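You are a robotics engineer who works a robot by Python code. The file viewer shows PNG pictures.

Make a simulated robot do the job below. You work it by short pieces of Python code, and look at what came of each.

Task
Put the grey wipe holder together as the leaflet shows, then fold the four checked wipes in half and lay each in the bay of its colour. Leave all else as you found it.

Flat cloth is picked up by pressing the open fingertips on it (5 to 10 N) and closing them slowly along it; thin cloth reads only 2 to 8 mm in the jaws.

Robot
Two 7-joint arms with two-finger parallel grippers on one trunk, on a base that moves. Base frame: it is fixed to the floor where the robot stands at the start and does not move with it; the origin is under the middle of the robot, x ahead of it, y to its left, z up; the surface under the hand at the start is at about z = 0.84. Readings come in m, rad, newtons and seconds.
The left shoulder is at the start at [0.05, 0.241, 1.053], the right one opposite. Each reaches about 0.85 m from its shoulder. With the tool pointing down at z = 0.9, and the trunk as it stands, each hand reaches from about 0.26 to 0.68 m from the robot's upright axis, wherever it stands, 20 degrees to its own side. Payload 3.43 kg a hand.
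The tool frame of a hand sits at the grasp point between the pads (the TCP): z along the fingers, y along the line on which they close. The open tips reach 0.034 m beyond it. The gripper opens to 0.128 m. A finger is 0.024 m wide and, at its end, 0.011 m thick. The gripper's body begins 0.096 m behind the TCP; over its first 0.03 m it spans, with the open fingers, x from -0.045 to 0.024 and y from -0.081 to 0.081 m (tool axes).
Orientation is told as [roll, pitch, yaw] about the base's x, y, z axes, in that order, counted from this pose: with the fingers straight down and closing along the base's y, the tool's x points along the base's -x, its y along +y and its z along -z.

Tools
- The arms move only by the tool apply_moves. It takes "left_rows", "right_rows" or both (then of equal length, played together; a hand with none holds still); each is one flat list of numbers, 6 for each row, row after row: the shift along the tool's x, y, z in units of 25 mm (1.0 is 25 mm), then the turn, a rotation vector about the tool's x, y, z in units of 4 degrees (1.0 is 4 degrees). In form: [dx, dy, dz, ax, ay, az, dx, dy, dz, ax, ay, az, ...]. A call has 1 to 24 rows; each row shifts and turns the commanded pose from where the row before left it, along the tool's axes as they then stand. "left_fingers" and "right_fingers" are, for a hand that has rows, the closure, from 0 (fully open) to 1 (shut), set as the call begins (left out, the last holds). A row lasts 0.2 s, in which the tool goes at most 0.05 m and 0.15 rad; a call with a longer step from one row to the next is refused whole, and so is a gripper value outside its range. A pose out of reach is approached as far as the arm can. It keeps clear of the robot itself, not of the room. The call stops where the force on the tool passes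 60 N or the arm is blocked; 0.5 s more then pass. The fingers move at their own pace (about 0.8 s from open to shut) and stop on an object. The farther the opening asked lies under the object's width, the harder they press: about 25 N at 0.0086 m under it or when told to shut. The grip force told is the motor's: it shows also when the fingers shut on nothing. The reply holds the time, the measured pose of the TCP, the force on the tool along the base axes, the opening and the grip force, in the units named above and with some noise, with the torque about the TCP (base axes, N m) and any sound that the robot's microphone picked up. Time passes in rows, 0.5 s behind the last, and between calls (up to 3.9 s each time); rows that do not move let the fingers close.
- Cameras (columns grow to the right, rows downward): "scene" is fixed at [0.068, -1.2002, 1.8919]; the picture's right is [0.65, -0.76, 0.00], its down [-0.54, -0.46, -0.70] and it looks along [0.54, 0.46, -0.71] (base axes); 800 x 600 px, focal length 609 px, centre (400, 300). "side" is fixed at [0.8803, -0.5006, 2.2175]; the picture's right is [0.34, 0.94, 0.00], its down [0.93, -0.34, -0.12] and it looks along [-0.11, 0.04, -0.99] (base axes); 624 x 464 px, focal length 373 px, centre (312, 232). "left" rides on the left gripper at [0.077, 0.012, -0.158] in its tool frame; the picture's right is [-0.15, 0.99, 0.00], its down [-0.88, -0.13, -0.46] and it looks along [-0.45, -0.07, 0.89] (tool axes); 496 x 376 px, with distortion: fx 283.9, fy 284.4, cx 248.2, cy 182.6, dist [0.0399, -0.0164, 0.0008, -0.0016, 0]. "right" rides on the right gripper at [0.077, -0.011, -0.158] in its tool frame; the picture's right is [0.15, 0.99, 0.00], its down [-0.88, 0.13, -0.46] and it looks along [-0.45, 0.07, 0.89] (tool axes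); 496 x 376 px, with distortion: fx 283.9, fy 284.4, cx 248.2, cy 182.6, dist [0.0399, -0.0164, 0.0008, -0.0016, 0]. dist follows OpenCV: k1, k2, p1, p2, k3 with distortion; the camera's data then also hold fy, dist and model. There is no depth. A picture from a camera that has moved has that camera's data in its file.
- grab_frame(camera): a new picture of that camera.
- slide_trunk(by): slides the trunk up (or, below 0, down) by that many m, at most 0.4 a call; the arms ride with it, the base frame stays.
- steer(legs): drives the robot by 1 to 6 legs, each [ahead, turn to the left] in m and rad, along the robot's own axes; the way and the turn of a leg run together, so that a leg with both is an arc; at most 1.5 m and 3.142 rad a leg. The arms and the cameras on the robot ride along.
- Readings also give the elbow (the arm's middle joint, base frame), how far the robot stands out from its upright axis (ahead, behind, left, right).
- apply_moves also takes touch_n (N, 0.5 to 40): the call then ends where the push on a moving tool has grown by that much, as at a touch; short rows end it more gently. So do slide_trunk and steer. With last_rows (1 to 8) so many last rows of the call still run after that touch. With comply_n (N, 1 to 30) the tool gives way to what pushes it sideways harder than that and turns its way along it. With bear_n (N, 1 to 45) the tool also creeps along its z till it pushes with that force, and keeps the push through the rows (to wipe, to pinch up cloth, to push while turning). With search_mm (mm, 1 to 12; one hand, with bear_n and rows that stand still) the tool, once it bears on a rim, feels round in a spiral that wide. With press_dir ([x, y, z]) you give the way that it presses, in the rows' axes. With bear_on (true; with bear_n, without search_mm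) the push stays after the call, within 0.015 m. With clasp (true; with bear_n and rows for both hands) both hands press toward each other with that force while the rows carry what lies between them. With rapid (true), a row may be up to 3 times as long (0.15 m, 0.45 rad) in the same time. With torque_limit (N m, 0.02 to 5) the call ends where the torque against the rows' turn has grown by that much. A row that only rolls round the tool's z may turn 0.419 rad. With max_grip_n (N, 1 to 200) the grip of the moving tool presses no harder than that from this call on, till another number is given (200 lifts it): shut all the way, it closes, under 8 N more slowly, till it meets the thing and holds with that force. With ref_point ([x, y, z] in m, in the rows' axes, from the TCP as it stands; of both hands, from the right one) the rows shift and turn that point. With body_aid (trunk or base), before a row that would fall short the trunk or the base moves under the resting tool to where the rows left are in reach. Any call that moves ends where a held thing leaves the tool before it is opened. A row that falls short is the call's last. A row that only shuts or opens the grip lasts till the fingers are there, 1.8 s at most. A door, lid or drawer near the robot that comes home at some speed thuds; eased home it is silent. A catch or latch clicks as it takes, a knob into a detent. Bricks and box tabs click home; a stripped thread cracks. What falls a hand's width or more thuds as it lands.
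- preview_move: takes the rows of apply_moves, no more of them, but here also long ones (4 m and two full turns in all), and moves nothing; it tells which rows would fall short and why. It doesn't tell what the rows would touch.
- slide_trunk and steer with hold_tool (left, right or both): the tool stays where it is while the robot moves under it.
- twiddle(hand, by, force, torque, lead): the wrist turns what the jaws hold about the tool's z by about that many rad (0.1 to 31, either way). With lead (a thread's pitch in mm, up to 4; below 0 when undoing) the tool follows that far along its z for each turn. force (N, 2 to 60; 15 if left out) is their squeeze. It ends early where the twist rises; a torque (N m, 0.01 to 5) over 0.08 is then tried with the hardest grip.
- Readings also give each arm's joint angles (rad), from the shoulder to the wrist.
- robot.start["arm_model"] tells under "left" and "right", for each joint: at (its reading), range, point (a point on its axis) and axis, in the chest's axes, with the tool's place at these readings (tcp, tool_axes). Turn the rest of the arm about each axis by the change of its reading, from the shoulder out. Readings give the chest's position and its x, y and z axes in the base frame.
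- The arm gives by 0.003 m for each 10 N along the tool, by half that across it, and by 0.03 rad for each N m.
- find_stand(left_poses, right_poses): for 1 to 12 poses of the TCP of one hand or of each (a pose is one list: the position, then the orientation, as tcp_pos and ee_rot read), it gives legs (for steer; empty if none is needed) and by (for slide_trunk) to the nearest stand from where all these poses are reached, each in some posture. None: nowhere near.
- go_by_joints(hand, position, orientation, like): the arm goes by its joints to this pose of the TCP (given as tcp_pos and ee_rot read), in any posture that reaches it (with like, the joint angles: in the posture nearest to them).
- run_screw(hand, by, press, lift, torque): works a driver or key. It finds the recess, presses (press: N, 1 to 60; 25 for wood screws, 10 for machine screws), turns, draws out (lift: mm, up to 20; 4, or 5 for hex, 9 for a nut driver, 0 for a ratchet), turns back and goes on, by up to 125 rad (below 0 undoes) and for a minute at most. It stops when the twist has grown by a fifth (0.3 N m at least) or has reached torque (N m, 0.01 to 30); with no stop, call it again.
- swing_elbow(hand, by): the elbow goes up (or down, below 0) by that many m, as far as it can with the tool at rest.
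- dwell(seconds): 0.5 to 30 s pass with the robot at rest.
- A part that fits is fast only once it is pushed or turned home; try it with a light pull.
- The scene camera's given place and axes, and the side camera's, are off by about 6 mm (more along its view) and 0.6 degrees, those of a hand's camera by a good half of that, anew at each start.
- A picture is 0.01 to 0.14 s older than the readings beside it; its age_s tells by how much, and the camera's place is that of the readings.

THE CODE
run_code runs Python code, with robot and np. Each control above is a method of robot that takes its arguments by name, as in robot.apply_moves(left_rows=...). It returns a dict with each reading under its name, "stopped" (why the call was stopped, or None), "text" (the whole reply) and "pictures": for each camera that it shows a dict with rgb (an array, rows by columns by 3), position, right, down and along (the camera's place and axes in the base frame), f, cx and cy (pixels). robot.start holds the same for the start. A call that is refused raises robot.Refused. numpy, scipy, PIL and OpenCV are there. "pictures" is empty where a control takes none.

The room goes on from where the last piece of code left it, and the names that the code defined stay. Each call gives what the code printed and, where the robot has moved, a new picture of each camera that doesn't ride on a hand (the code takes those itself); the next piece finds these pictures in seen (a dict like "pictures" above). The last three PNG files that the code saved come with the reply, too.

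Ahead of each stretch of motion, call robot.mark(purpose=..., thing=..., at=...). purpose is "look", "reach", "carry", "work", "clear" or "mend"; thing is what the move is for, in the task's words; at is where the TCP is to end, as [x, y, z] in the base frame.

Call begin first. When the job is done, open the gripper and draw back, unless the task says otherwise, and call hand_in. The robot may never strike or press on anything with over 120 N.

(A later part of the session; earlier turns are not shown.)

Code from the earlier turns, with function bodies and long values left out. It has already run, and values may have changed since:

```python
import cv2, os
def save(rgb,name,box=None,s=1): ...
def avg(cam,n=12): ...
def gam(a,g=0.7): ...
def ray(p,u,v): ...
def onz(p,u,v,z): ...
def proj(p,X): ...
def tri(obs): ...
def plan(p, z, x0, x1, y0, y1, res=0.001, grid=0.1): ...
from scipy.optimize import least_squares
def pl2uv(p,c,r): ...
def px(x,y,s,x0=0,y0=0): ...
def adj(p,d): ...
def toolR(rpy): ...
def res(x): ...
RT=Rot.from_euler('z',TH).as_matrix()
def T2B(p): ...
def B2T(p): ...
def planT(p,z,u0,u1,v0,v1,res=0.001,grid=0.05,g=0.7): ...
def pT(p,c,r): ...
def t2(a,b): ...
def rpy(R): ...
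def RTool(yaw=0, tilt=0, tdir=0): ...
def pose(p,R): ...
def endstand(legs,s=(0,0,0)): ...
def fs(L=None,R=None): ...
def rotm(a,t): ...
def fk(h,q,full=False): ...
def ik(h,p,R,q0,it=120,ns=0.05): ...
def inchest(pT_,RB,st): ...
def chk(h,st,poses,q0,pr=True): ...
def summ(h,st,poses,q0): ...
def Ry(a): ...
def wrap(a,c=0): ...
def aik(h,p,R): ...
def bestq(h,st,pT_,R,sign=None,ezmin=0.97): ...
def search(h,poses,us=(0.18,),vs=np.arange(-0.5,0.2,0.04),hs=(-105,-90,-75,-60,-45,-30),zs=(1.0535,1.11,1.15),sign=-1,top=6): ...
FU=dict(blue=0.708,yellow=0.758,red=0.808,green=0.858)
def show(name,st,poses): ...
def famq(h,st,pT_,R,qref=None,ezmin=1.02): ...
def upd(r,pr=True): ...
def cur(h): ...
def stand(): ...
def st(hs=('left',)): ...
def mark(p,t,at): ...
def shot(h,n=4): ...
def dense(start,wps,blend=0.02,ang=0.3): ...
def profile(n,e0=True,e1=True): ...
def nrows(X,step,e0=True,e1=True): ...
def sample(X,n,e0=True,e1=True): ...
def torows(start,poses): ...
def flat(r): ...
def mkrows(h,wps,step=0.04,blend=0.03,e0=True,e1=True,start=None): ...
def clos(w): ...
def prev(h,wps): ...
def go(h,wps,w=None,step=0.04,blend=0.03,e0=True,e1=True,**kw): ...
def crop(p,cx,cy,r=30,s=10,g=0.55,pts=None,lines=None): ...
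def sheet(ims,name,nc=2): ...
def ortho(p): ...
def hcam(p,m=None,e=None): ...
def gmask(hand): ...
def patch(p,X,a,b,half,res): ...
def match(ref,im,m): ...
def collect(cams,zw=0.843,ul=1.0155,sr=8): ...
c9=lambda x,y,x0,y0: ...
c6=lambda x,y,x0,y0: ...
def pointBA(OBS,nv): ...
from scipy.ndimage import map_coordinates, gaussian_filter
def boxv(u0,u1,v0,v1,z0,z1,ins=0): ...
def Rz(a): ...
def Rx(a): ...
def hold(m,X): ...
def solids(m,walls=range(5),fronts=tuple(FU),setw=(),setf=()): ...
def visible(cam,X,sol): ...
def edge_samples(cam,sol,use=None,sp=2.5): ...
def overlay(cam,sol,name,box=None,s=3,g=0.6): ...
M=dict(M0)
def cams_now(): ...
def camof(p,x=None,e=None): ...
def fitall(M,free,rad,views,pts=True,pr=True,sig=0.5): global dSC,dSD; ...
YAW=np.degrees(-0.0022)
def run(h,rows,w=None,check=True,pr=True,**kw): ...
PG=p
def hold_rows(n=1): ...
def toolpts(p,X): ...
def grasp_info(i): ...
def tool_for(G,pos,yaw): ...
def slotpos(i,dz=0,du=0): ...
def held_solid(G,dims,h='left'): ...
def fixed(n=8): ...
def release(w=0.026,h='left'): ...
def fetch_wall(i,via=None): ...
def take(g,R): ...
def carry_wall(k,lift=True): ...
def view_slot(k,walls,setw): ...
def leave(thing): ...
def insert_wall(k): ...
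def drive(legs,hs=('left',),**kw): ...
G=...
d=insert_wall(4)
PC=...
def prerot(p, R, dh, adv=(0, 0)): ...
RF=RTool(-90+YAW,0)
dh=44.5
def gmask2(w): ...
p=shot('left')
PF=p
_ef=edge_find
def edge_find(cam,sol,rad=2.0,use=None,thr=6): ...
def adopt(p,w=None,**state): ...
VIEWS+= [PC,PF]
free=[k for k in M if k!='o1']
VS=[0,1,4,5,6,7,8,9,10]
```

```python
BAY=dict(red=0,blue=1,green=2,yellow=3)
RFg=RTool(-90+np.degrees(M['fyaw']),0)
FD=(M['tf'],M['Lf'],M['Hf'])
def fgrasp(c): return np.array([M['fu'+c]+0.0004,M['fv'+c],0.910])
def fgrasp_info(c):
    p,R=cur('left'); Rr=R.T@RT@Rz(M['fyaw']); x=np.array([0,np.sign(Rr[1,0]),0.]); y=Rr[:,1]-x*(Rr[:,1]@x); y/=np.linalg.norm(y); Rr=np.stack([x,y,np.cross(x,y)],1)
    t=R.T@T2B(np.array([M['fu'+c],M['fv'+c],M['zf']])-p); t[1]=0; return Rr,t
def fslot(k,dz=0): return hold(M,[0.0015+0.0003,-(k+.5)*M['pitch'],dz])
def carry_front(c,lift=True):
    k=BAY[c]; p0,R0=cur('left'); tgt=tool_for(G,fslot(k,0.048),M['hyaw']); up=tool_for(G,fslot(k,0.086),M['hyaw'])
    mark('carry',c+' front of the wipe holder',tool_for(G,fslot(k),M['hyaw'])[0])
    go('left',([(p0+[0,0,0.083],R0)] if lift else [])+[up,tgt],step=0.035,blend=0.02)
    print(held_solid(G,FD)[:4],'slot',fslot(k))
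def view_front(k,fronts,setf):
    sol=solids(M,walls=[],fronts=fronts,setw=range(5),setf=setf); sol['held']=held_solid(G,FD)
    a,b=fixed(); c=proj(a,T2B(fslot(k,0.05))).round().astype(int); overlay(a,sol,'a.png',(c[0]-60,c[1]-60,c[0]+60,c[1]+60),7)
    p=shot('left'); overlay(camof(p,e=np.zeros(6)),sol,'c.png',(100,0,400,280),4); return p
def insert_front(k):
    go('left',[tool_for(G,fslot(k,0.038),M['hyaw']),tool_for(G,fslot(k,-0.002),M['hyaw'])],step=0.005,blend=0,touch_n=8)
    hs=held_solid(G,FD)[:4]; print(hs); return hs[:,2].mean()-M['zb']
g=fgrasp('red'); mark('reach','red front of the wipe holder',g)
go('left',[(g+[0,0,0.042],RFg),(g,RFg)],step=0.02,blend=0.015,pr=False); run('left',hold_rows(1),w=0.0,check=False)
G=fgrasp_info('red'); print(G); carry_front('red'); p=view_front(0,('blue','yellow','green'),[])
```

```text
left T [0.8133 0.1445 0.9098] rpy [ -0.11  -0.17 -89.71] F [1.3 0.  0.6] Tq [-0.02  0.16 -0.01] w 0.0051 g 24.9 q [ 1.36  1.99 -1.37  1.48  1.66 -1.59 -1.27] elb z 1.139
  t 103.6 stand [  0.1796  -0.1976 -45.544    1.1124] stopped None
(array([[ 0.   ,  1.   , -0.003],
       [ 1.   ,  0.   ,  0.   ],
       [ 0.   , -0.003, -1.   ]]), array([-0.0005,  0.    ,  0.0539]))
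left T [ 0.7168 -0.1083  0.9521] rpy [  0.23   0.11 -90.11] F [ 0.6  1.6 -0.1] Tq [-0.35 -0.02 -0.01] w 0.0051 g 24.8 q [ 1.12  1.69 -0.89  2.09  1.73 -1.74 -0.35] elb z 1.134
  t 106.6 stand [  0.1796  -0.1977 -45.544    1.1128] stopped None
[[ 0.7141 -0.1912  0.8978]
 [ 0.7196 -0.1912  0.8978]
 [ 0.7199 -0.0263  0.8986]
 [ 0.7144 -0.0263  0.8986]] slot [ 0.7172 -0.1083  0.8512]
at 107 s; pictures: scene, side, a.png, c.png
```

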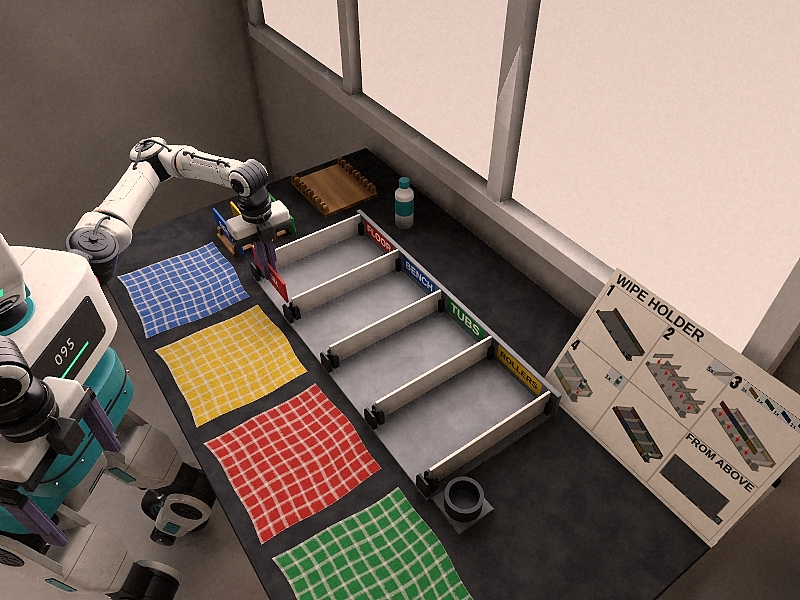

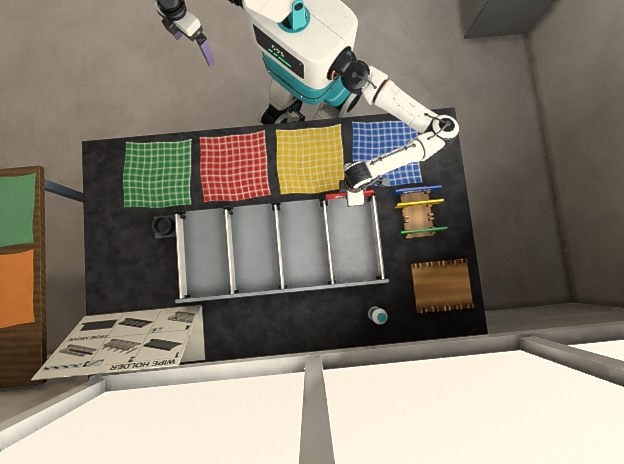

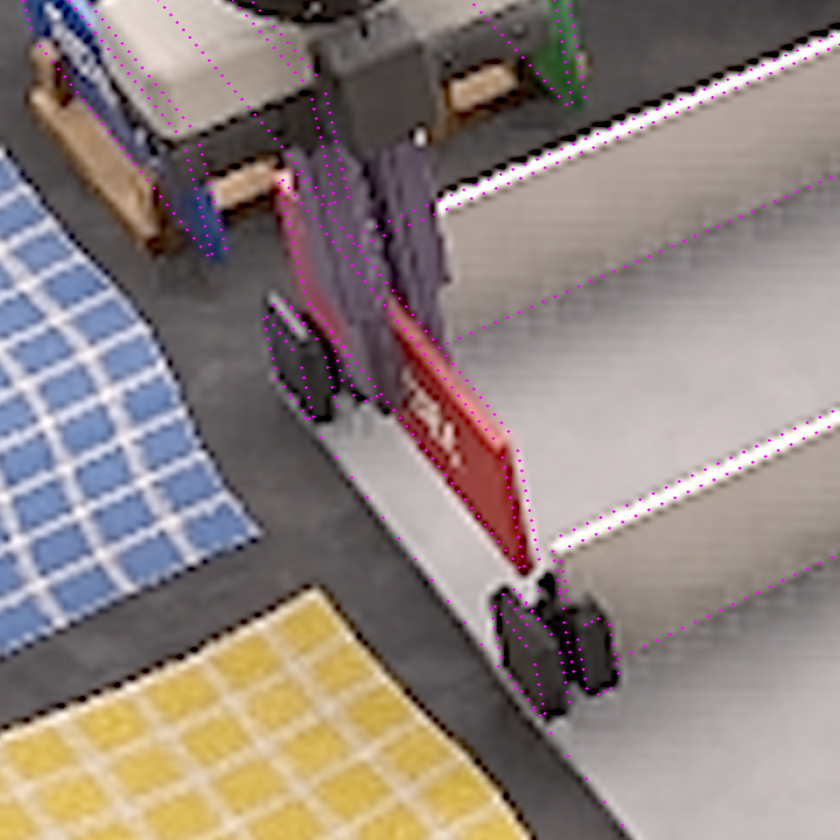

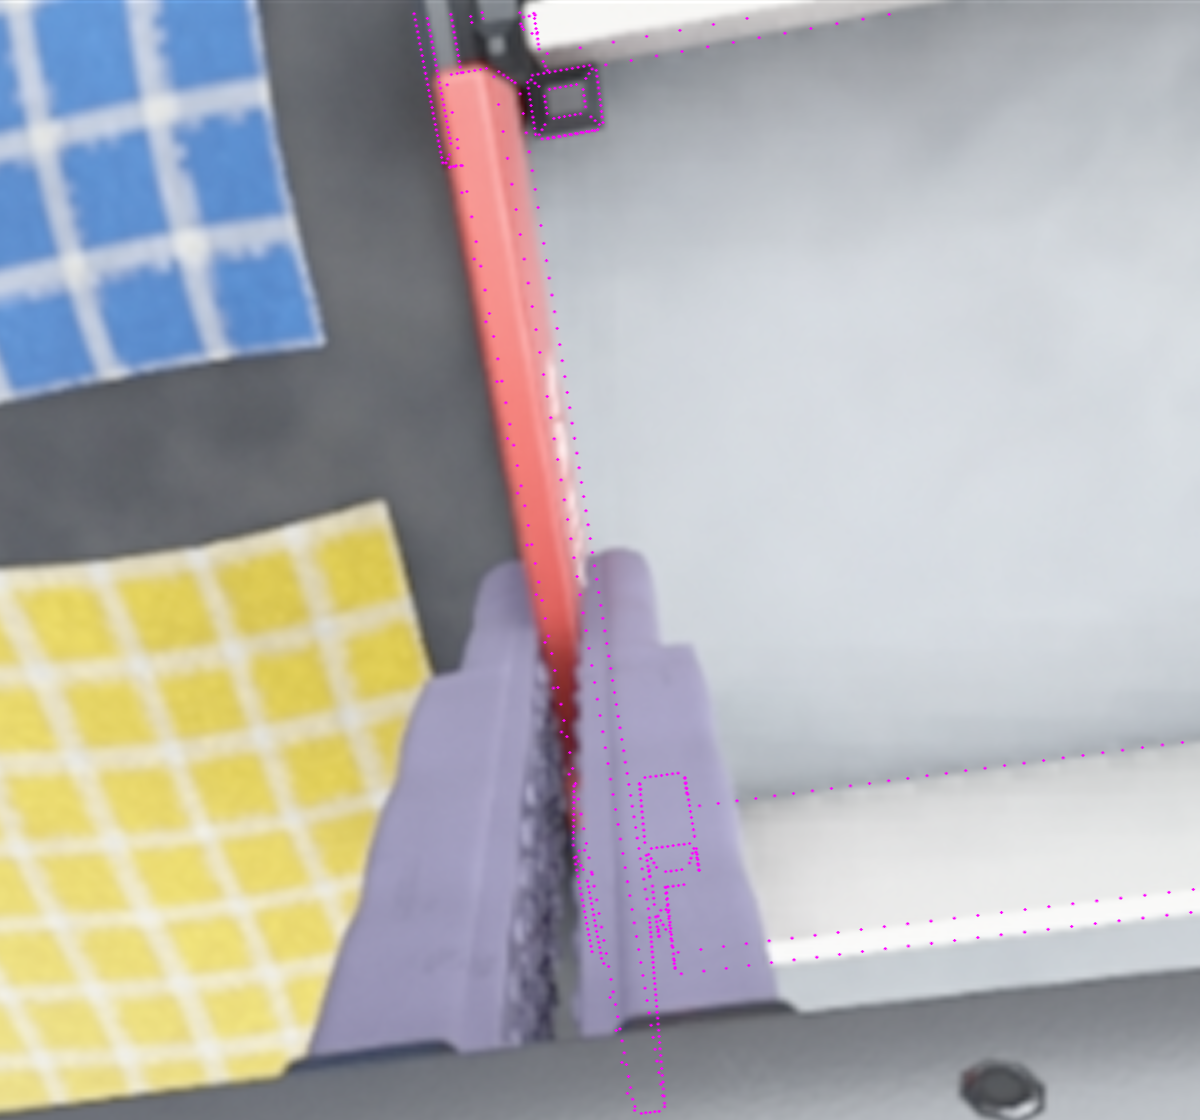

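```python
def fslot(k,dz=0): return hold(M,[0.0015+0.0012,-(k+.5)*M['pitch'],dz])
def fetch_front(c):
    p1,R1=cur('left'); g=fgrasp(c); mark('reach',c+' front of the wipe holder',g)
    go('left',[(p1+[0,0,0.068],R1),(g+[0,0,0.066],RFg),(g+[0,0,0.042],RFg)],w=0.028,step=0.04,blend=0.018)
    take(g,RFg)
d=insert_front(0)
if abs(d)<0.002:
    leave('red front of the wipe holder')
    fetch_front('blue'); G=fgrasp_info('blue'); carry_front('blue'); p=view_front(1,('yellow','green'),[0])
```

```text
left T [ 0.7185 -0.1075  0.9058] rpy [  0.    -0.17 -90.11] F [0.1 2.2 5.2] Tq [ 0.06 -0.22  0.03] w 0.0051 g 25.1 q [ 1.04  1.72 -0.99  2.11  1.66 -1.57 -0.37] elb z 1.138
  t 109.3 stand [  0.1792  -0.1977 -45.544    1.1129] stopped None
[[ 0.7157 -0.1907  0.8519]
 [ 0.7211 -0.1907  0.8519]
 [ 0.7214 -0.0258  0.8519]
 [ 0.716  -0.0258  0.8519]]
left T [0.7131 0.1434 0.949 ] rpy [ -0.4   -0.23 -89.65] F [-1.4 -0.4  0.8] Tq [-0.04 -0.33  0.  ] w 0.0291 g 0.2 q [ 1.27  2.31 -1.27  1.87  1.79 -1.59 -1.18] elb z 1.178
  t 113.1 stand [  0.1796  -0.1976 -45.544    1.1139] stopped None
left T [0.7131 0.1428 0.9103] rpy [  0.17  -0.   -89.71] F [0.6 0.7 1.8] Tq [-0.19  0.04  0.04] w 0.0051 g 24.9 q [ 1.29  2.31 -1.4   1.9   1.74 -1.47 -1.18] elb z 1.172
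  t 114.6 stand [  0.1796  -0.1976 -45.544    1.1139] stopped None
left T [ 0.7178 -0.2838  0.9534] rpy [ -0.17   0.   -90.11] F [-0.7  2.5  0.7] Tq [-0.44 -0.22  0.08] w 0.0051 g 25.1 q [ 1.51  1.08 -1.25  1.82  1.61 -1.84 -0.03] elb z 1.109
  t 118.6 stand [  0.1796  -0.1977 -45.544    1.1129] stopped None
[[ 0.7147 -0.3657  0.899 ]
 [ 0.7202 -0.3657  0.899 ]
 [ 0.7205 -0.2007  0.899 ]
 [ 0.715  -0.2007  0.899 ]] slot [ 0.7177 -0.2842  0.8512]
at 119 s; pictures: scene, side, a.png, c.png
```

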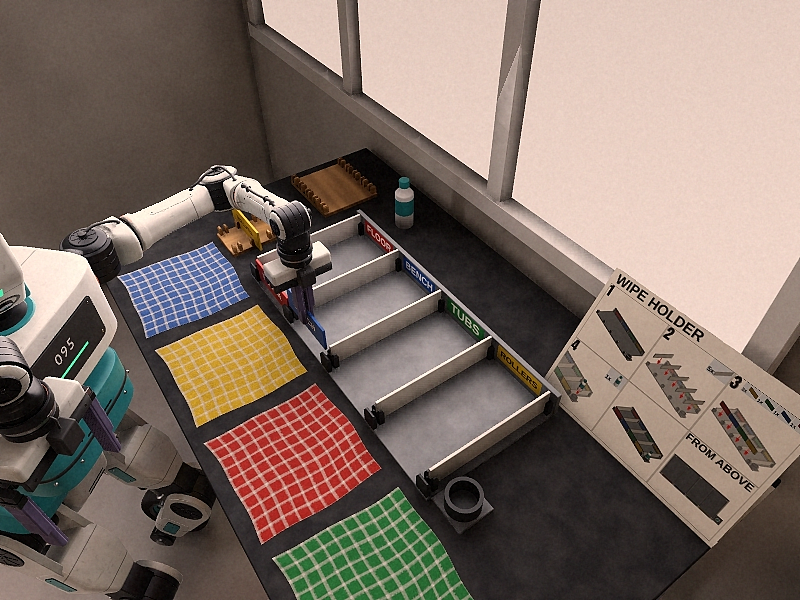

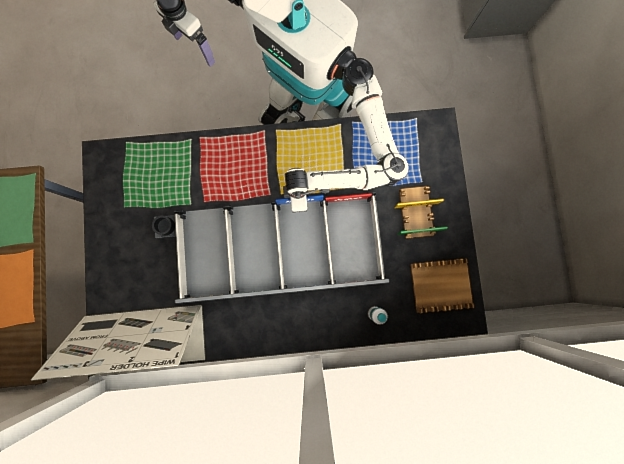

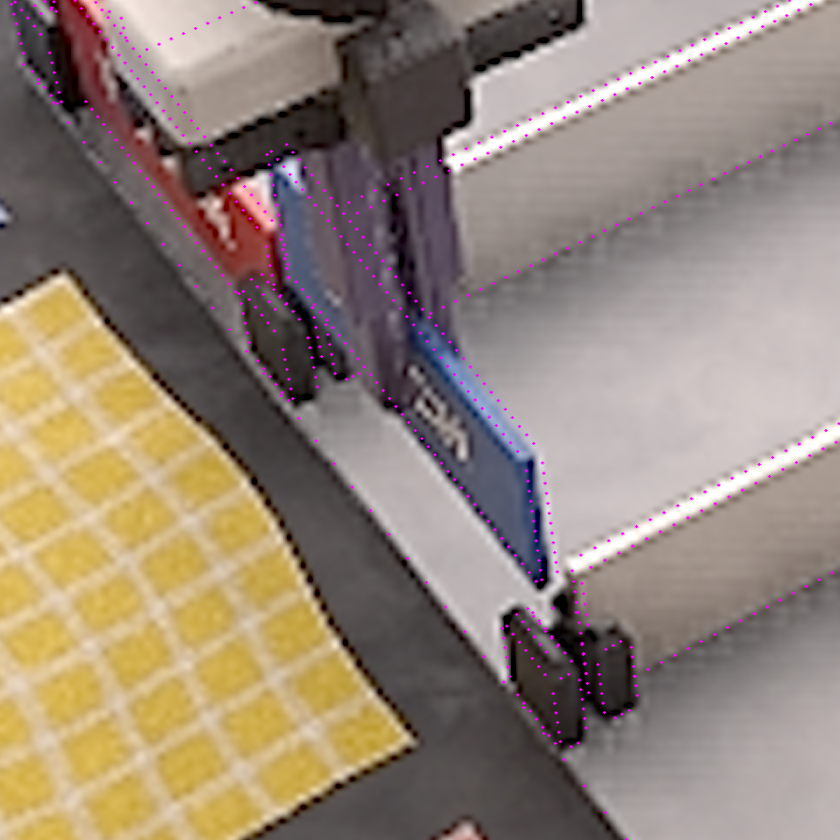

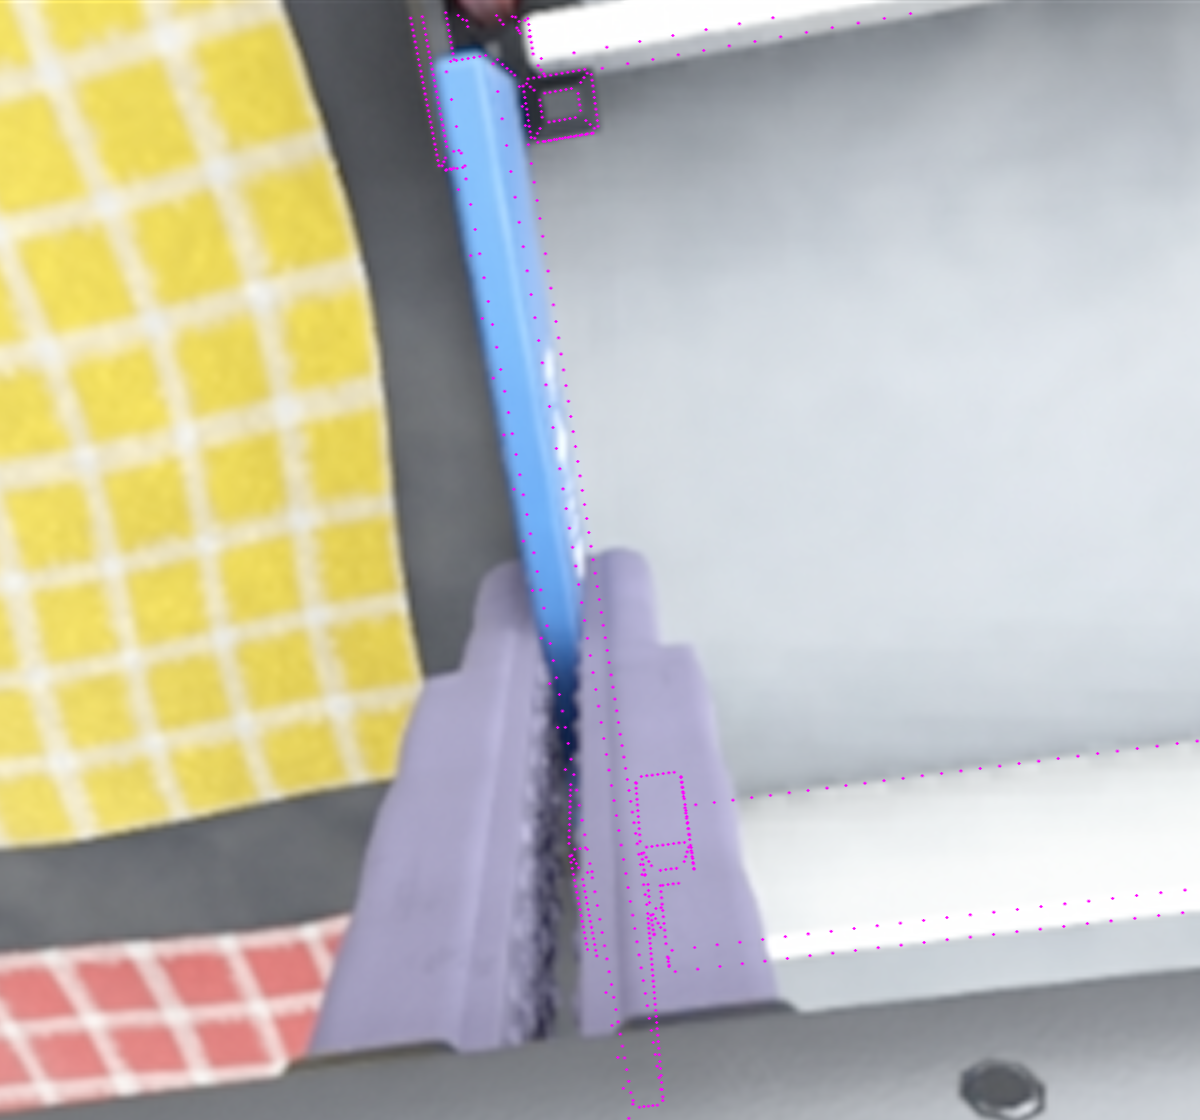

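```python
def fslot(k,dz=0): return hold(M,[0.0015+0.0012,-(k+.5)*M['pitch']-0.0006,dz])
d=insert_front(1)
if abs(d)<0.002:
    leave('blue front of the wipe holder')
    fetch_front('green'); G=fgrasp_info('green'); carry_front('green'); p=view_front(2,('yellow',),[0,1])
```

```text
left T [ 0.7181 -0.285   0.9062] rpy [ -0.11   0.11 -90.05] F [1.8 2.2 5.7] Tq [0.04 0.22 0.12] w 0.0051 g 25.2 q [ 1.41  1.09 -1.28  1.85  1.54 -1.74 -0.04] elb z 1.094
  t 121.3 stand [  0.1792  -0.1975 -45.539    1.113 ] stopped None
[[ 0.7152 -0.3668  0.8516]
 [ 0.7206 -0.3668  0.8516]
 [ 0.7208 -0.2019  0.852 ]
 [ 0.7153 -0.2019  0.852 ]]
left T [0.863  0.1441 0.9494] rpy [  0.23   0.   -89.94] F [-1.   0.7  0.5] Tq [-0.07 -0.25  0.01] w 0.0291 g 0.1 q [ 1.42  1.8  -1.23  1.21  1.53 -1.77 -1.36] elb z 1.127
  t 126.1 stand [  0.1796  -0.1976 -45.544    1.1127] stopped None
left T [0.8629 0.1436 0.9102] rpy [  0.4    0.   -89.42] F [ 0.4  1.2 -1.9] Tq [-0.22 -0.16  0.05] w 0.0051 g 25.1 q [ 1.39  1.82 -1.35  1.24  1.6  -1.63 -1.34] elb z 1.127
  t 127.6 stand [  0.1796  -0.1976 -45.544    1.1127] stopped None
left T [ 0.7158 -0.4615  0.9548] rpy [ -0.17  -0.11 -90.45] F [-2.2  1.9  0.6] Tq [-0.41 -0.51  0.09] w 0.0051 g 24.3 q [ 1.65  0.52 -1.44  1.23  1.58 -1.74 -0.07] elb z 1.138
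  t 132.6 stand [  0.1796  -0.1977 -45.544    1.1137] stopped None
[[ 0.7123 -0.5433  0.9007]
 [ 0.7177 -0.5433  0.9007]
 [ 0.719  -0.3784  0.9003]
 [ 0.7136 -0.3784  0.9003]] slot [ 0.7173 -0.4607  0.8512]
at 133 s; pictures: scene, side, a.png, c.png
```

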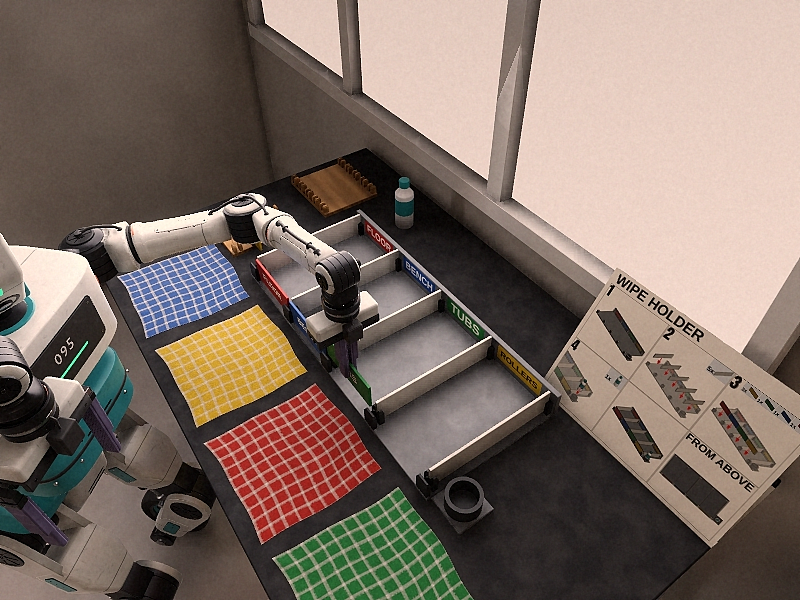

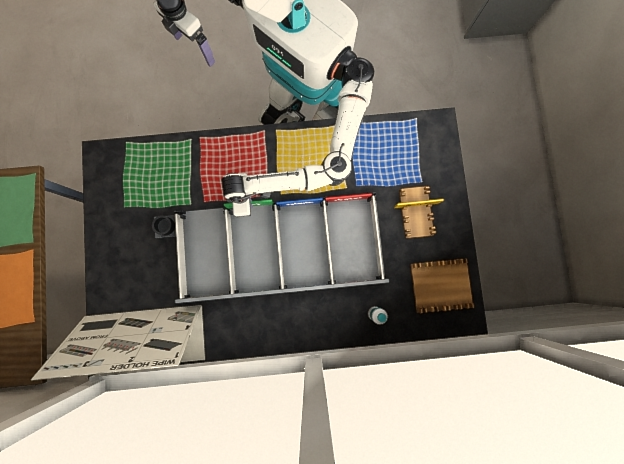

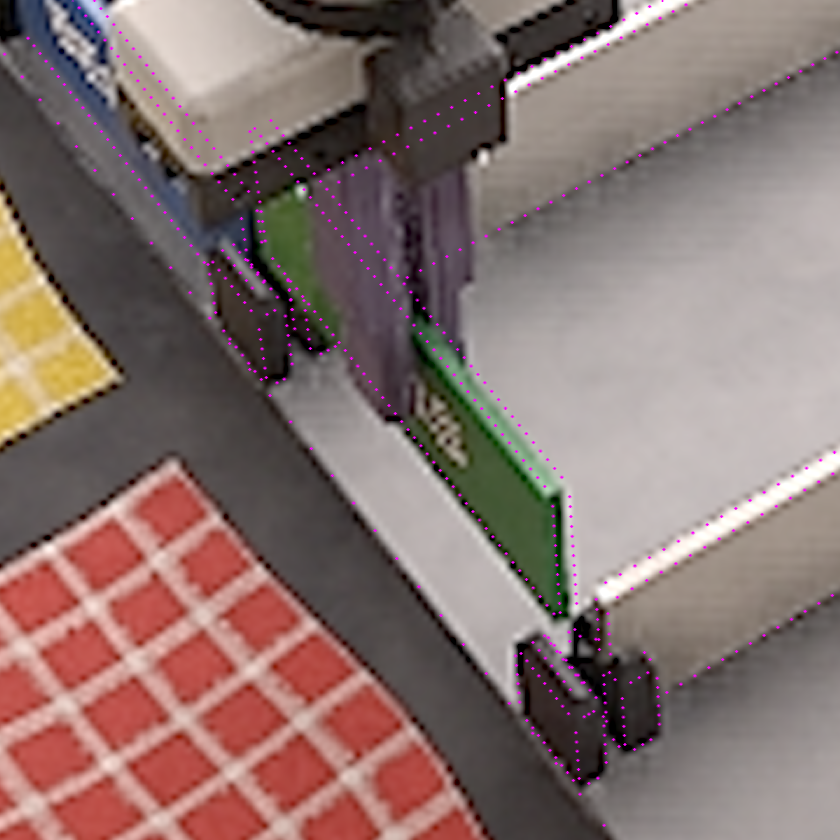

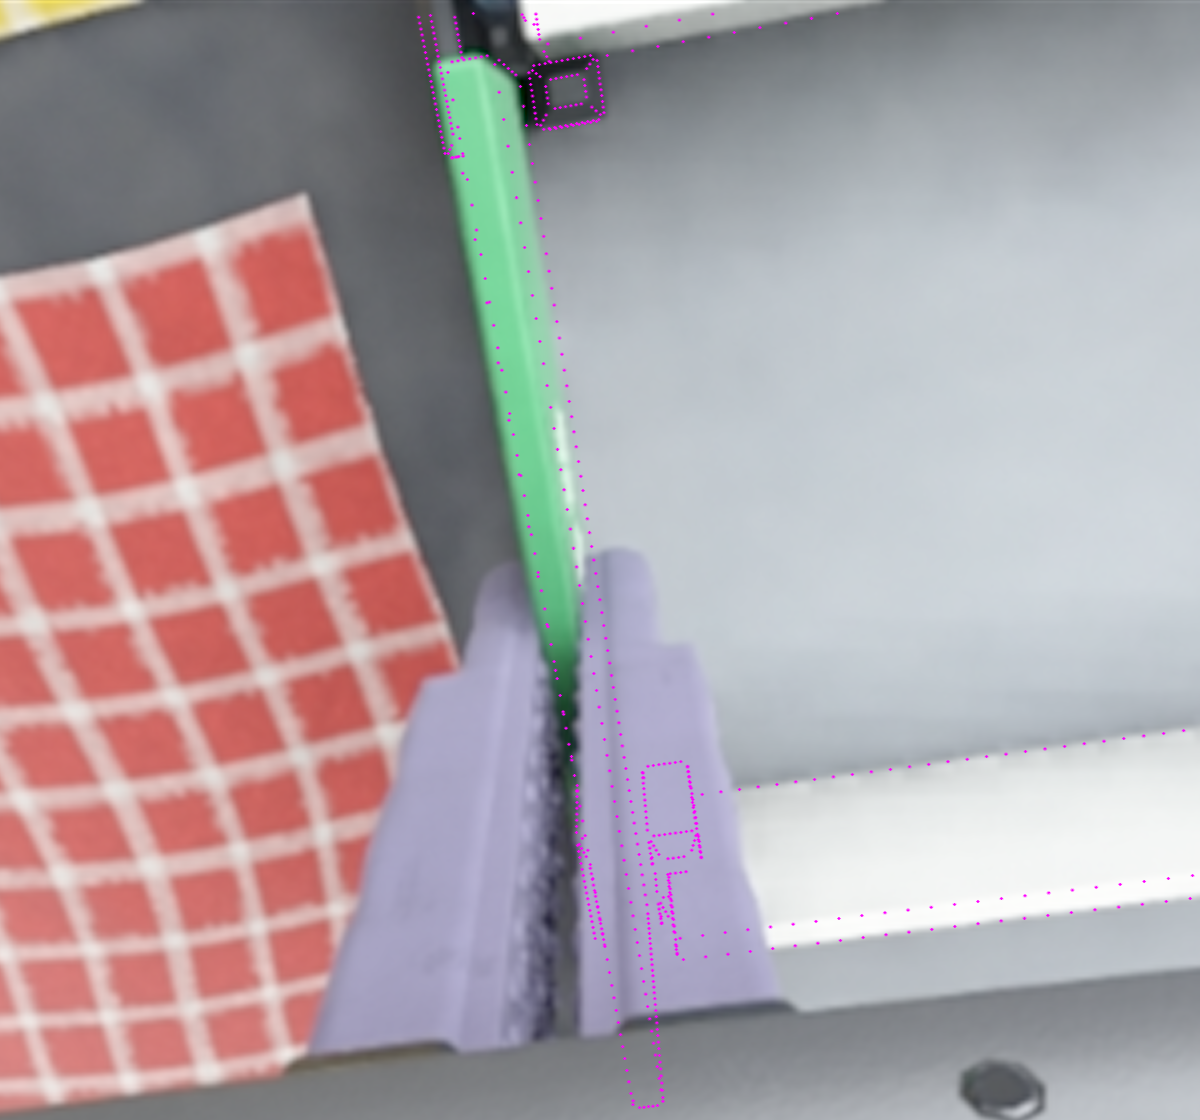

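```python
def insert_front(k):
    go('left',[tool_for(G,fslot(k,0.043),M['hyaw']),tool_for(G,fslot(k,-0.002),M['hyaw'])],step=0.005,blend=0,touch_n=8)
    hs=held_solid(G,FD)[:4]; print(hs); return hs[:,2].mean()-M['zb']
d=insert_front(2)
if abs(d)<0.002:
    leave('green front of the wipe holder')
    fetch_front('yellow'); G=fgrasp_info('yellow')
    p0,R0=cur('left'); mark('carry','yellow front of the wipe holder',tool_for(G,fslot(3),M['hyaw'])[0])
    dh=-34; up=tool_for(G,fslot(3,0.092),M['hyaw'])
    go('left',[(p0+[0,0,0.087],R0),prerot(*up,dh)],step=0.04,blend=0.02)
    drive([[0,np.radians(dh)]])
    carry_front('yellow',lift=False); p=view_front(3,(),[0,1,2])
```

```text
left T [ 0.7173 -0.4608  0.9061] rpy [ -0.11   0.   -89.94] F [0.  0.7 3. ] Tq [-0.07 -0.2   0.  ] w 0.0051 g 24.9 q [ 1.56  0.53 -1.46  1.25  1.53 -1.67 -0.06] elb z 1.114
  t 135.5 stand [  0.1793  -0.1976 -45.544    1.1138] stopped None
[[ 0.7145 -0.5425  0.8518]
 [ 0.72   -0.5425  0.8518]
 [ 0.7198 -0.3776  0.8518]
 [ 0.7143 -0.3776  0.8518]]
left T [0.7631 0.1438 0.9503] rpy [ -0.17  -0.11 -89.94] F [ 0.5  2.  -0.5] Tq [-0.31  0.01  0.09] w 0.0291 g 0.1 q [ 1.38  2.14 -1.28  1.68  1.69 -1.7  -1.21] elb z 1.147
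  t 141.1 stand [  0.1795  -0.1976 -45.544    1.1137] stopped None
left T [0.7631 0.1437 0.9098] rpy [  0.     0.4  -89.42] F [1.1 0.2 0.1] Tq [0.09 0.2  0.16] w 0.0051 g 24.7 q [ 1.39  2.14 -1.4   1.71  1.66 -1.57 -1.19] elb z 1.145
  t 143.2 stand [  0.1795  -0.1976 -45.544    1.1137] stopped None
left T [ 0.8694 -0.2612  0.999 ] rpy [  0.23   0.11 -56.42] F [-0.2  0.  -1.1] Tq [-0.03  0.07 -0.03] w 0.0051 g 25.1 q [ 1.64  0.94 -1.25  1.14  1.44 -1.93 -0.  ] elb z 1.133
  t 146.6 stand [  0.1796  -0.1976 -45.544    1.1136] stopped None
left T [ 0.7177 -0.6334  0.999 ] rpy [  0.23   0.   -90.23] F [ 0.5 -0.9 -0.9] Tq [0.11 0.06 0.01] w 0.0051 g 25.2 q [ 1.64  0.94 -1.25  1.14  1.44 -1.93 -0.  ] elb z 1.133
  t 149.0 stand [  0.1795  -0.1977 -79.285    1.1136] stopped None
left T [ 0.7168 -0.6365  0.9524] rpy [ -0.17   0.29 -90.23] F [ 0.  -0.5  0.2] Tq [-0.   -0.02  0.07] w 0.0051 g 25.2 q [ 1.54  0.96 -1.25  1.18  1.44 -1.84  0.  ] elb z 1.113
  t 149.8 stand [  0.1796  -0.1977 -79.2965   1.1137] stopped None
[[ 0.7136 -0.7191  0.8987]
 [ 0.7191 -0.7191  0.8987]
 [ 0.7197 -0.5542  0.8983]
 [ 0.7143 -0.5542  0.8983]] slot [ 0.7169 -0.6366  0.8512]
at 150 s; pictures: scene, side, a.png, c.png
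```

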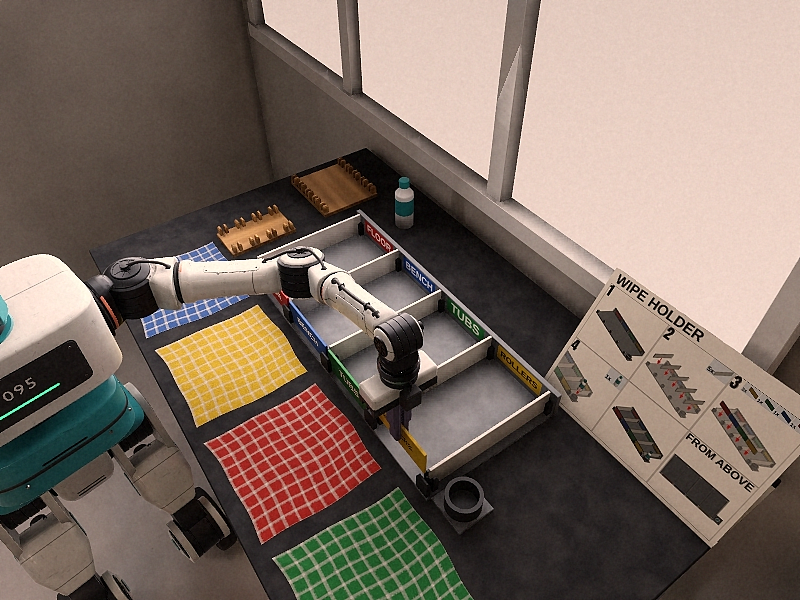

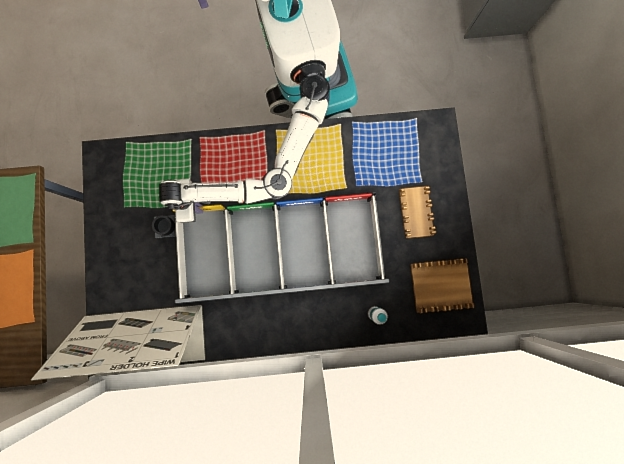

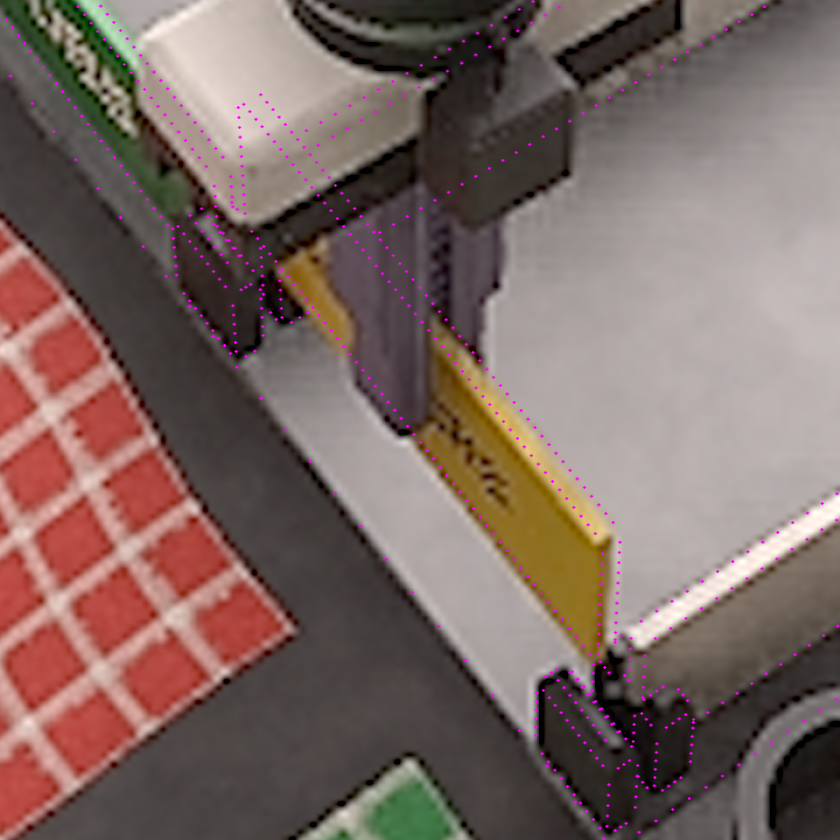

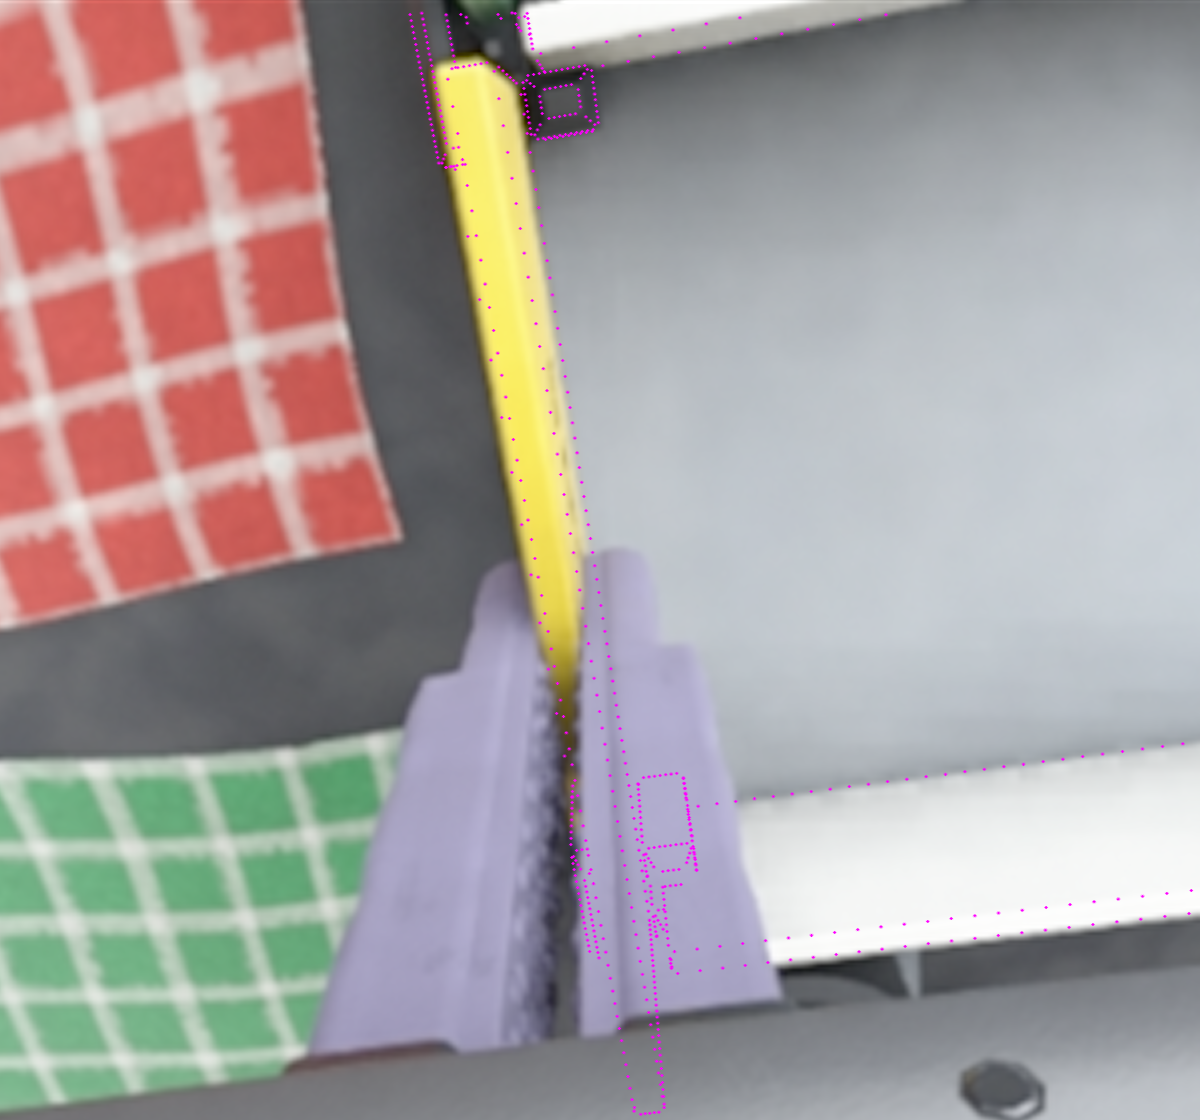

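```python
d=insert_front(3)
def circ(c,r,z,n=48): a=np.linspace(0,2*np.pi,n,endpoint=False); return np.c_[c[0]+r*np.cos(a),c[1]+r*np.sin(a),np.full(n,z)]
def dots(cam,Ps,box,s,g=0.55):
    x0,y0,x1,y1=box
    im=cv2.warpAffine(cam['rgb'].astype(np.float32),np.array([[1/s,0,x0],[0,1/s,y0]],float),(int((x1-x0)*s),int((y1-y0)*s)),flags=cv2.INTER_CUBIC|cv2.WARP_INVERSE_MAP)
    im=np.ascontiguousarray(gam(np.clip(im,0,255),g).astype(np.uint8))
    for q in (proj(cam,T2B(Ps))-[x0,y0])*s:
        if np.abs(q).max()<1e4: cv2.circle(im,tuple(np.round(q*16).astype(int).tolist()),18,(255,0,255),-1,cv2.LINE_AA,4)
    return im
def fitcup(x,views):
    for it in range(4):
        obs=[]
        for cam,mask in views:
            for k in(3,4):
                Pt=circ(x,x[k],x[2]); uv=proj(cam,T2B(Pt)); c=proj(cam,T2B([x[0],x[1],x[2]])); tn=np.roll(uv,-1,0)-np.roll(uv,1,0); nn=np.c_[tn[:,1],-tn[:,0]]; nn/=np.linalg.norm(nn,axis=1)[:,None]
                rad=(3 if it==0 else 1.5) if 'hand' in cam else 1.5
                ts=np.arange(-rad-.5,rad+.51,0.25); Pn=uv[:,None]+ts[None,:,None]*nn[:,None]
                I=map_coordinates(cam['rgb'].mean(2),[Pn[...,1],Pn[...,0]],order=3); Gd=np.abs(I[:,4:]-I[:,:-4]); i=Gd.argmax(1); ok=(i>0)&(i<Gd.shape[1]-1)&(Gd.max(1)>3)&mask(uv)
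                obs.append((cam,k,ok,uv+ts[2:-2][i][:,None]*nn,nn))
        x=least_squares(lambda x: np.concatenate([((proj(c,T2B(circ(x,x[k],x[2])))-uv)*nn).sum(1)[ok] for c,k,ok,uv,nn in obs]),x,loss='cauchy',f_scale=0.5,x_scale=0.001).x
    return x
cn=cams_now()
CUP=fitcup(np.array([0.7515,-0.787,0.881,0.0285,0.0375]),[(cn[1],lambda u:u[:,0]>0),(cn[0],lambda u:u[:,0]>0),(camof(PC),lambda u:u[:,0]<148)]); print(CUP)
Ps=np.vstack([circ(CUP,CUP[3],CUP[2]),circ(CUP,CUP[4],CUP[2]),circ(CUP,CUP[3],0.8512)])
sheet([dots(cn[1],Ps,(425,460,505,540),8),dots(camof(PC),Ps,(78,180,158,260),8)],'a.png')
BT=np.array([1.138,-0.055]); Ps=np.vstack([circ(BT,0.0245,0.8425),circ(BT,0.0245,0.935),circ(BT,0.013,0.985)])
sheet([dots(cn[1],Ps,(365,165,445,245),8),dots(cn[0],Ps,(358,296,398,336),16)],'b.png')
```

```text
left T [ 0.7174 -0.6368  0.9057] rpy [  0.     0.4  -90.23] F [-0.3 -0.1  4.1] Tq [-0.18 -0.11  0.06] w 0.0051 g 25.0 q [ 1.44  0.97 -1.25  1.2   1.42 -1.74  0.01] elb z 1.095
  t 152.4 stand [  0.1793  -0.1974 -79.2965   1.1137] stopped None
[[ 0.7144 -0.7193  0.8518]
 [ 0.7199 -0.7194  0.8518]
 [ 0.7205 -0.5544  0.8518]
 [ 0.715  -0.5544  0.8518]]
[ 0.7503 -0.7873  0.8858  0.0271  0.035 ]
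at 152 s; pictures: scene, side, a.png, b.png
```

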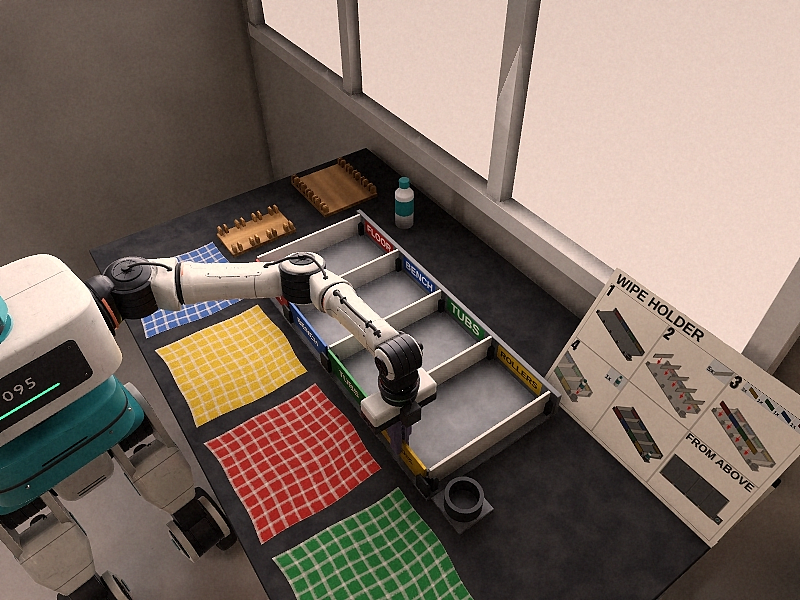

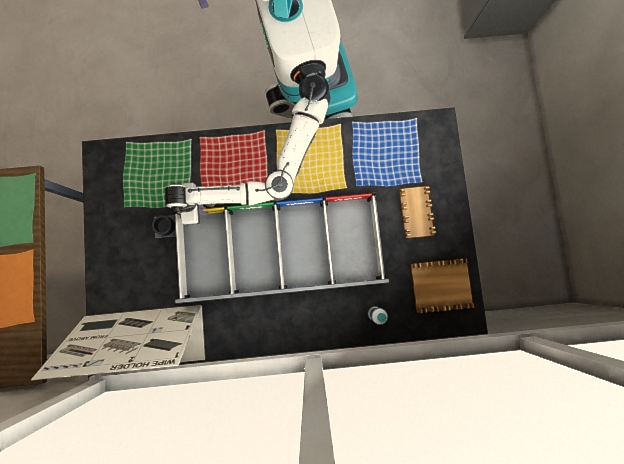

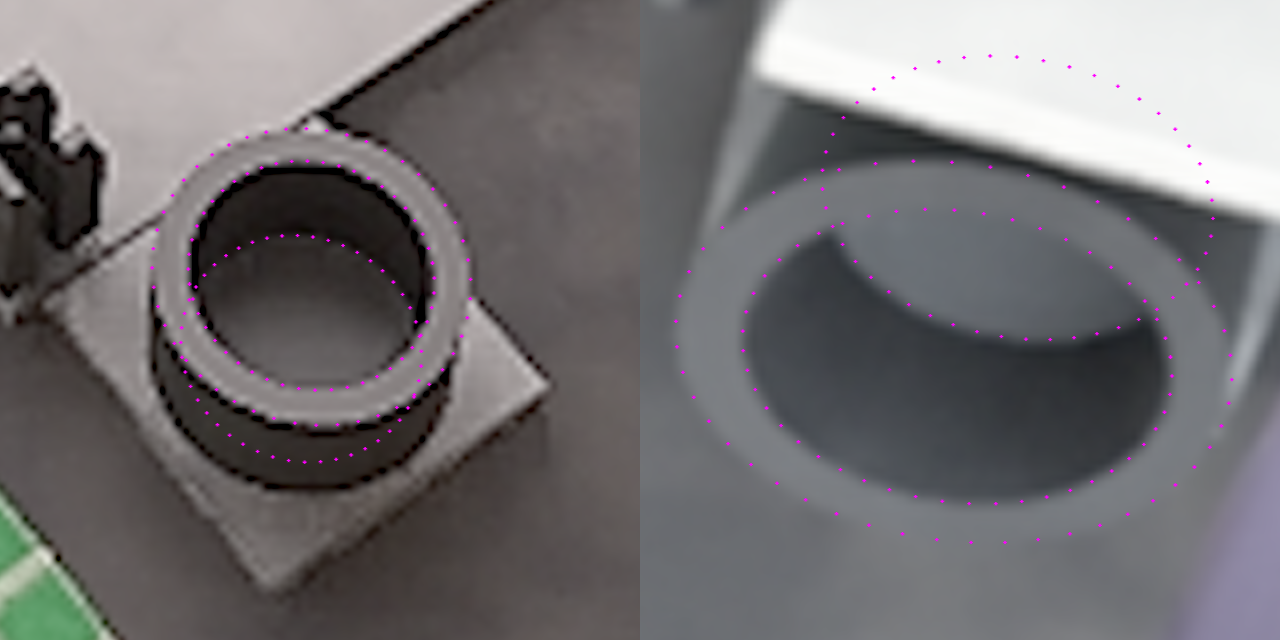

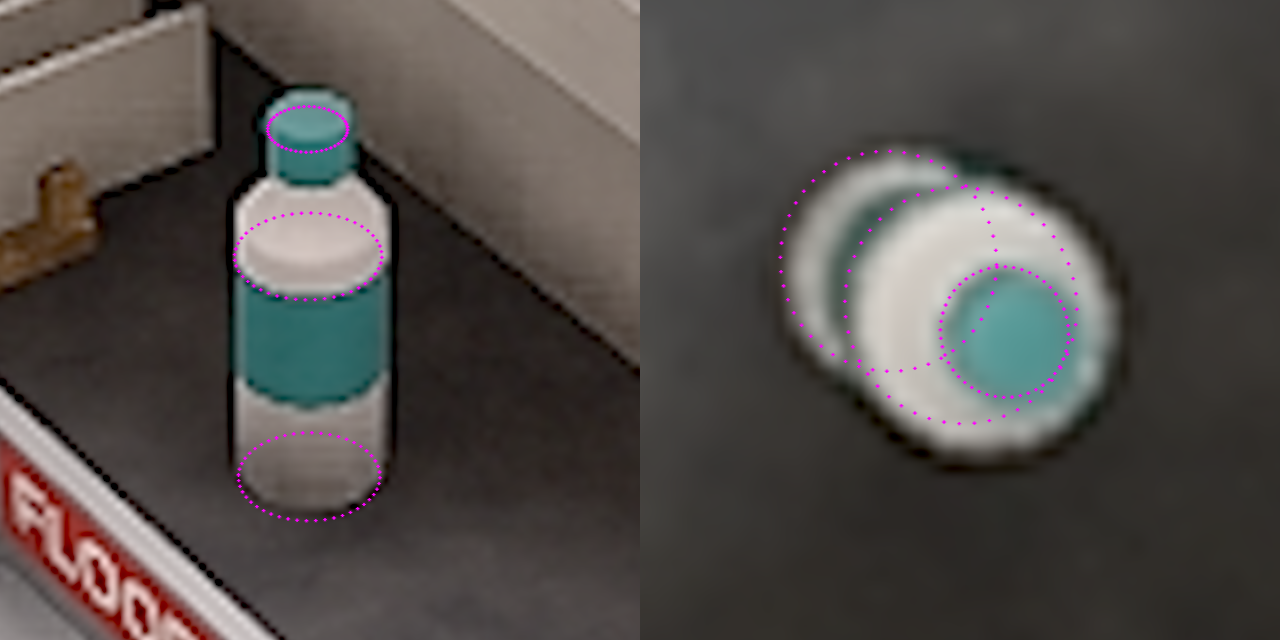

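```python
leave('yellow front of the wipe holder')
RB=RTool(12,42,12); zB=B2T(RB[:,2]); gB=np.array([1.140,-0.0545,0.925])
p1,R1=cur('left'); mark('reach','bottle',gB)
WP=[(p1+[0,0,0.075],R1),(np.array([0.93,-0.28,1.0]),RTool(-25,22,-10)),(gB-0.10*zB,RB)]
prev('left',WP+[(gB,RB),(gB+[0,0,0.11],RB),(np.array([0.97,-0.35,1.03]),RTool(-20,42,-20)),(np.array([0.75,-0.787,1.02]),RTool(-60,42,-60)),(np.array([0.75,-0.787,0.93]),RTool(-60,42,-60))])
rows=mkrows('left',WP,step=0.04,blend=0.025); print(len(rows))
run('left',rows,w=0.085)
PB1=shot('left')
def bottle_pts(c,r=0.025,z0=0.8425): return np.vstack([circ(c,r,z0),circ(c,r,z0+0.092),circ(c,r,z0+0.04),circ(c,0.014,z0+0.147)])
save(dots(camof(PB1,e=np.zeros(6)),bottle_pts(gB),(150,60,350,280),5),'a.png')
```

```text
every row is in reach
21
left T [ 1.072  -0.0667  0.9998] rpy [  0.4  -42.23  11.65] F [-0.  -0.3 -0.7] Tq [ 0.05 -0.22  0.13] w 0.0848 g 0.1 q [ 1.62  2.22 -1.37  1.32  1.01 -1.22  0.71] elb z 1.109
  t 158.7 stand [  0.1795  -0.1976 -79.2965   1.1127] stopped None
at 159 s; pictures: scene, side, a.png
```

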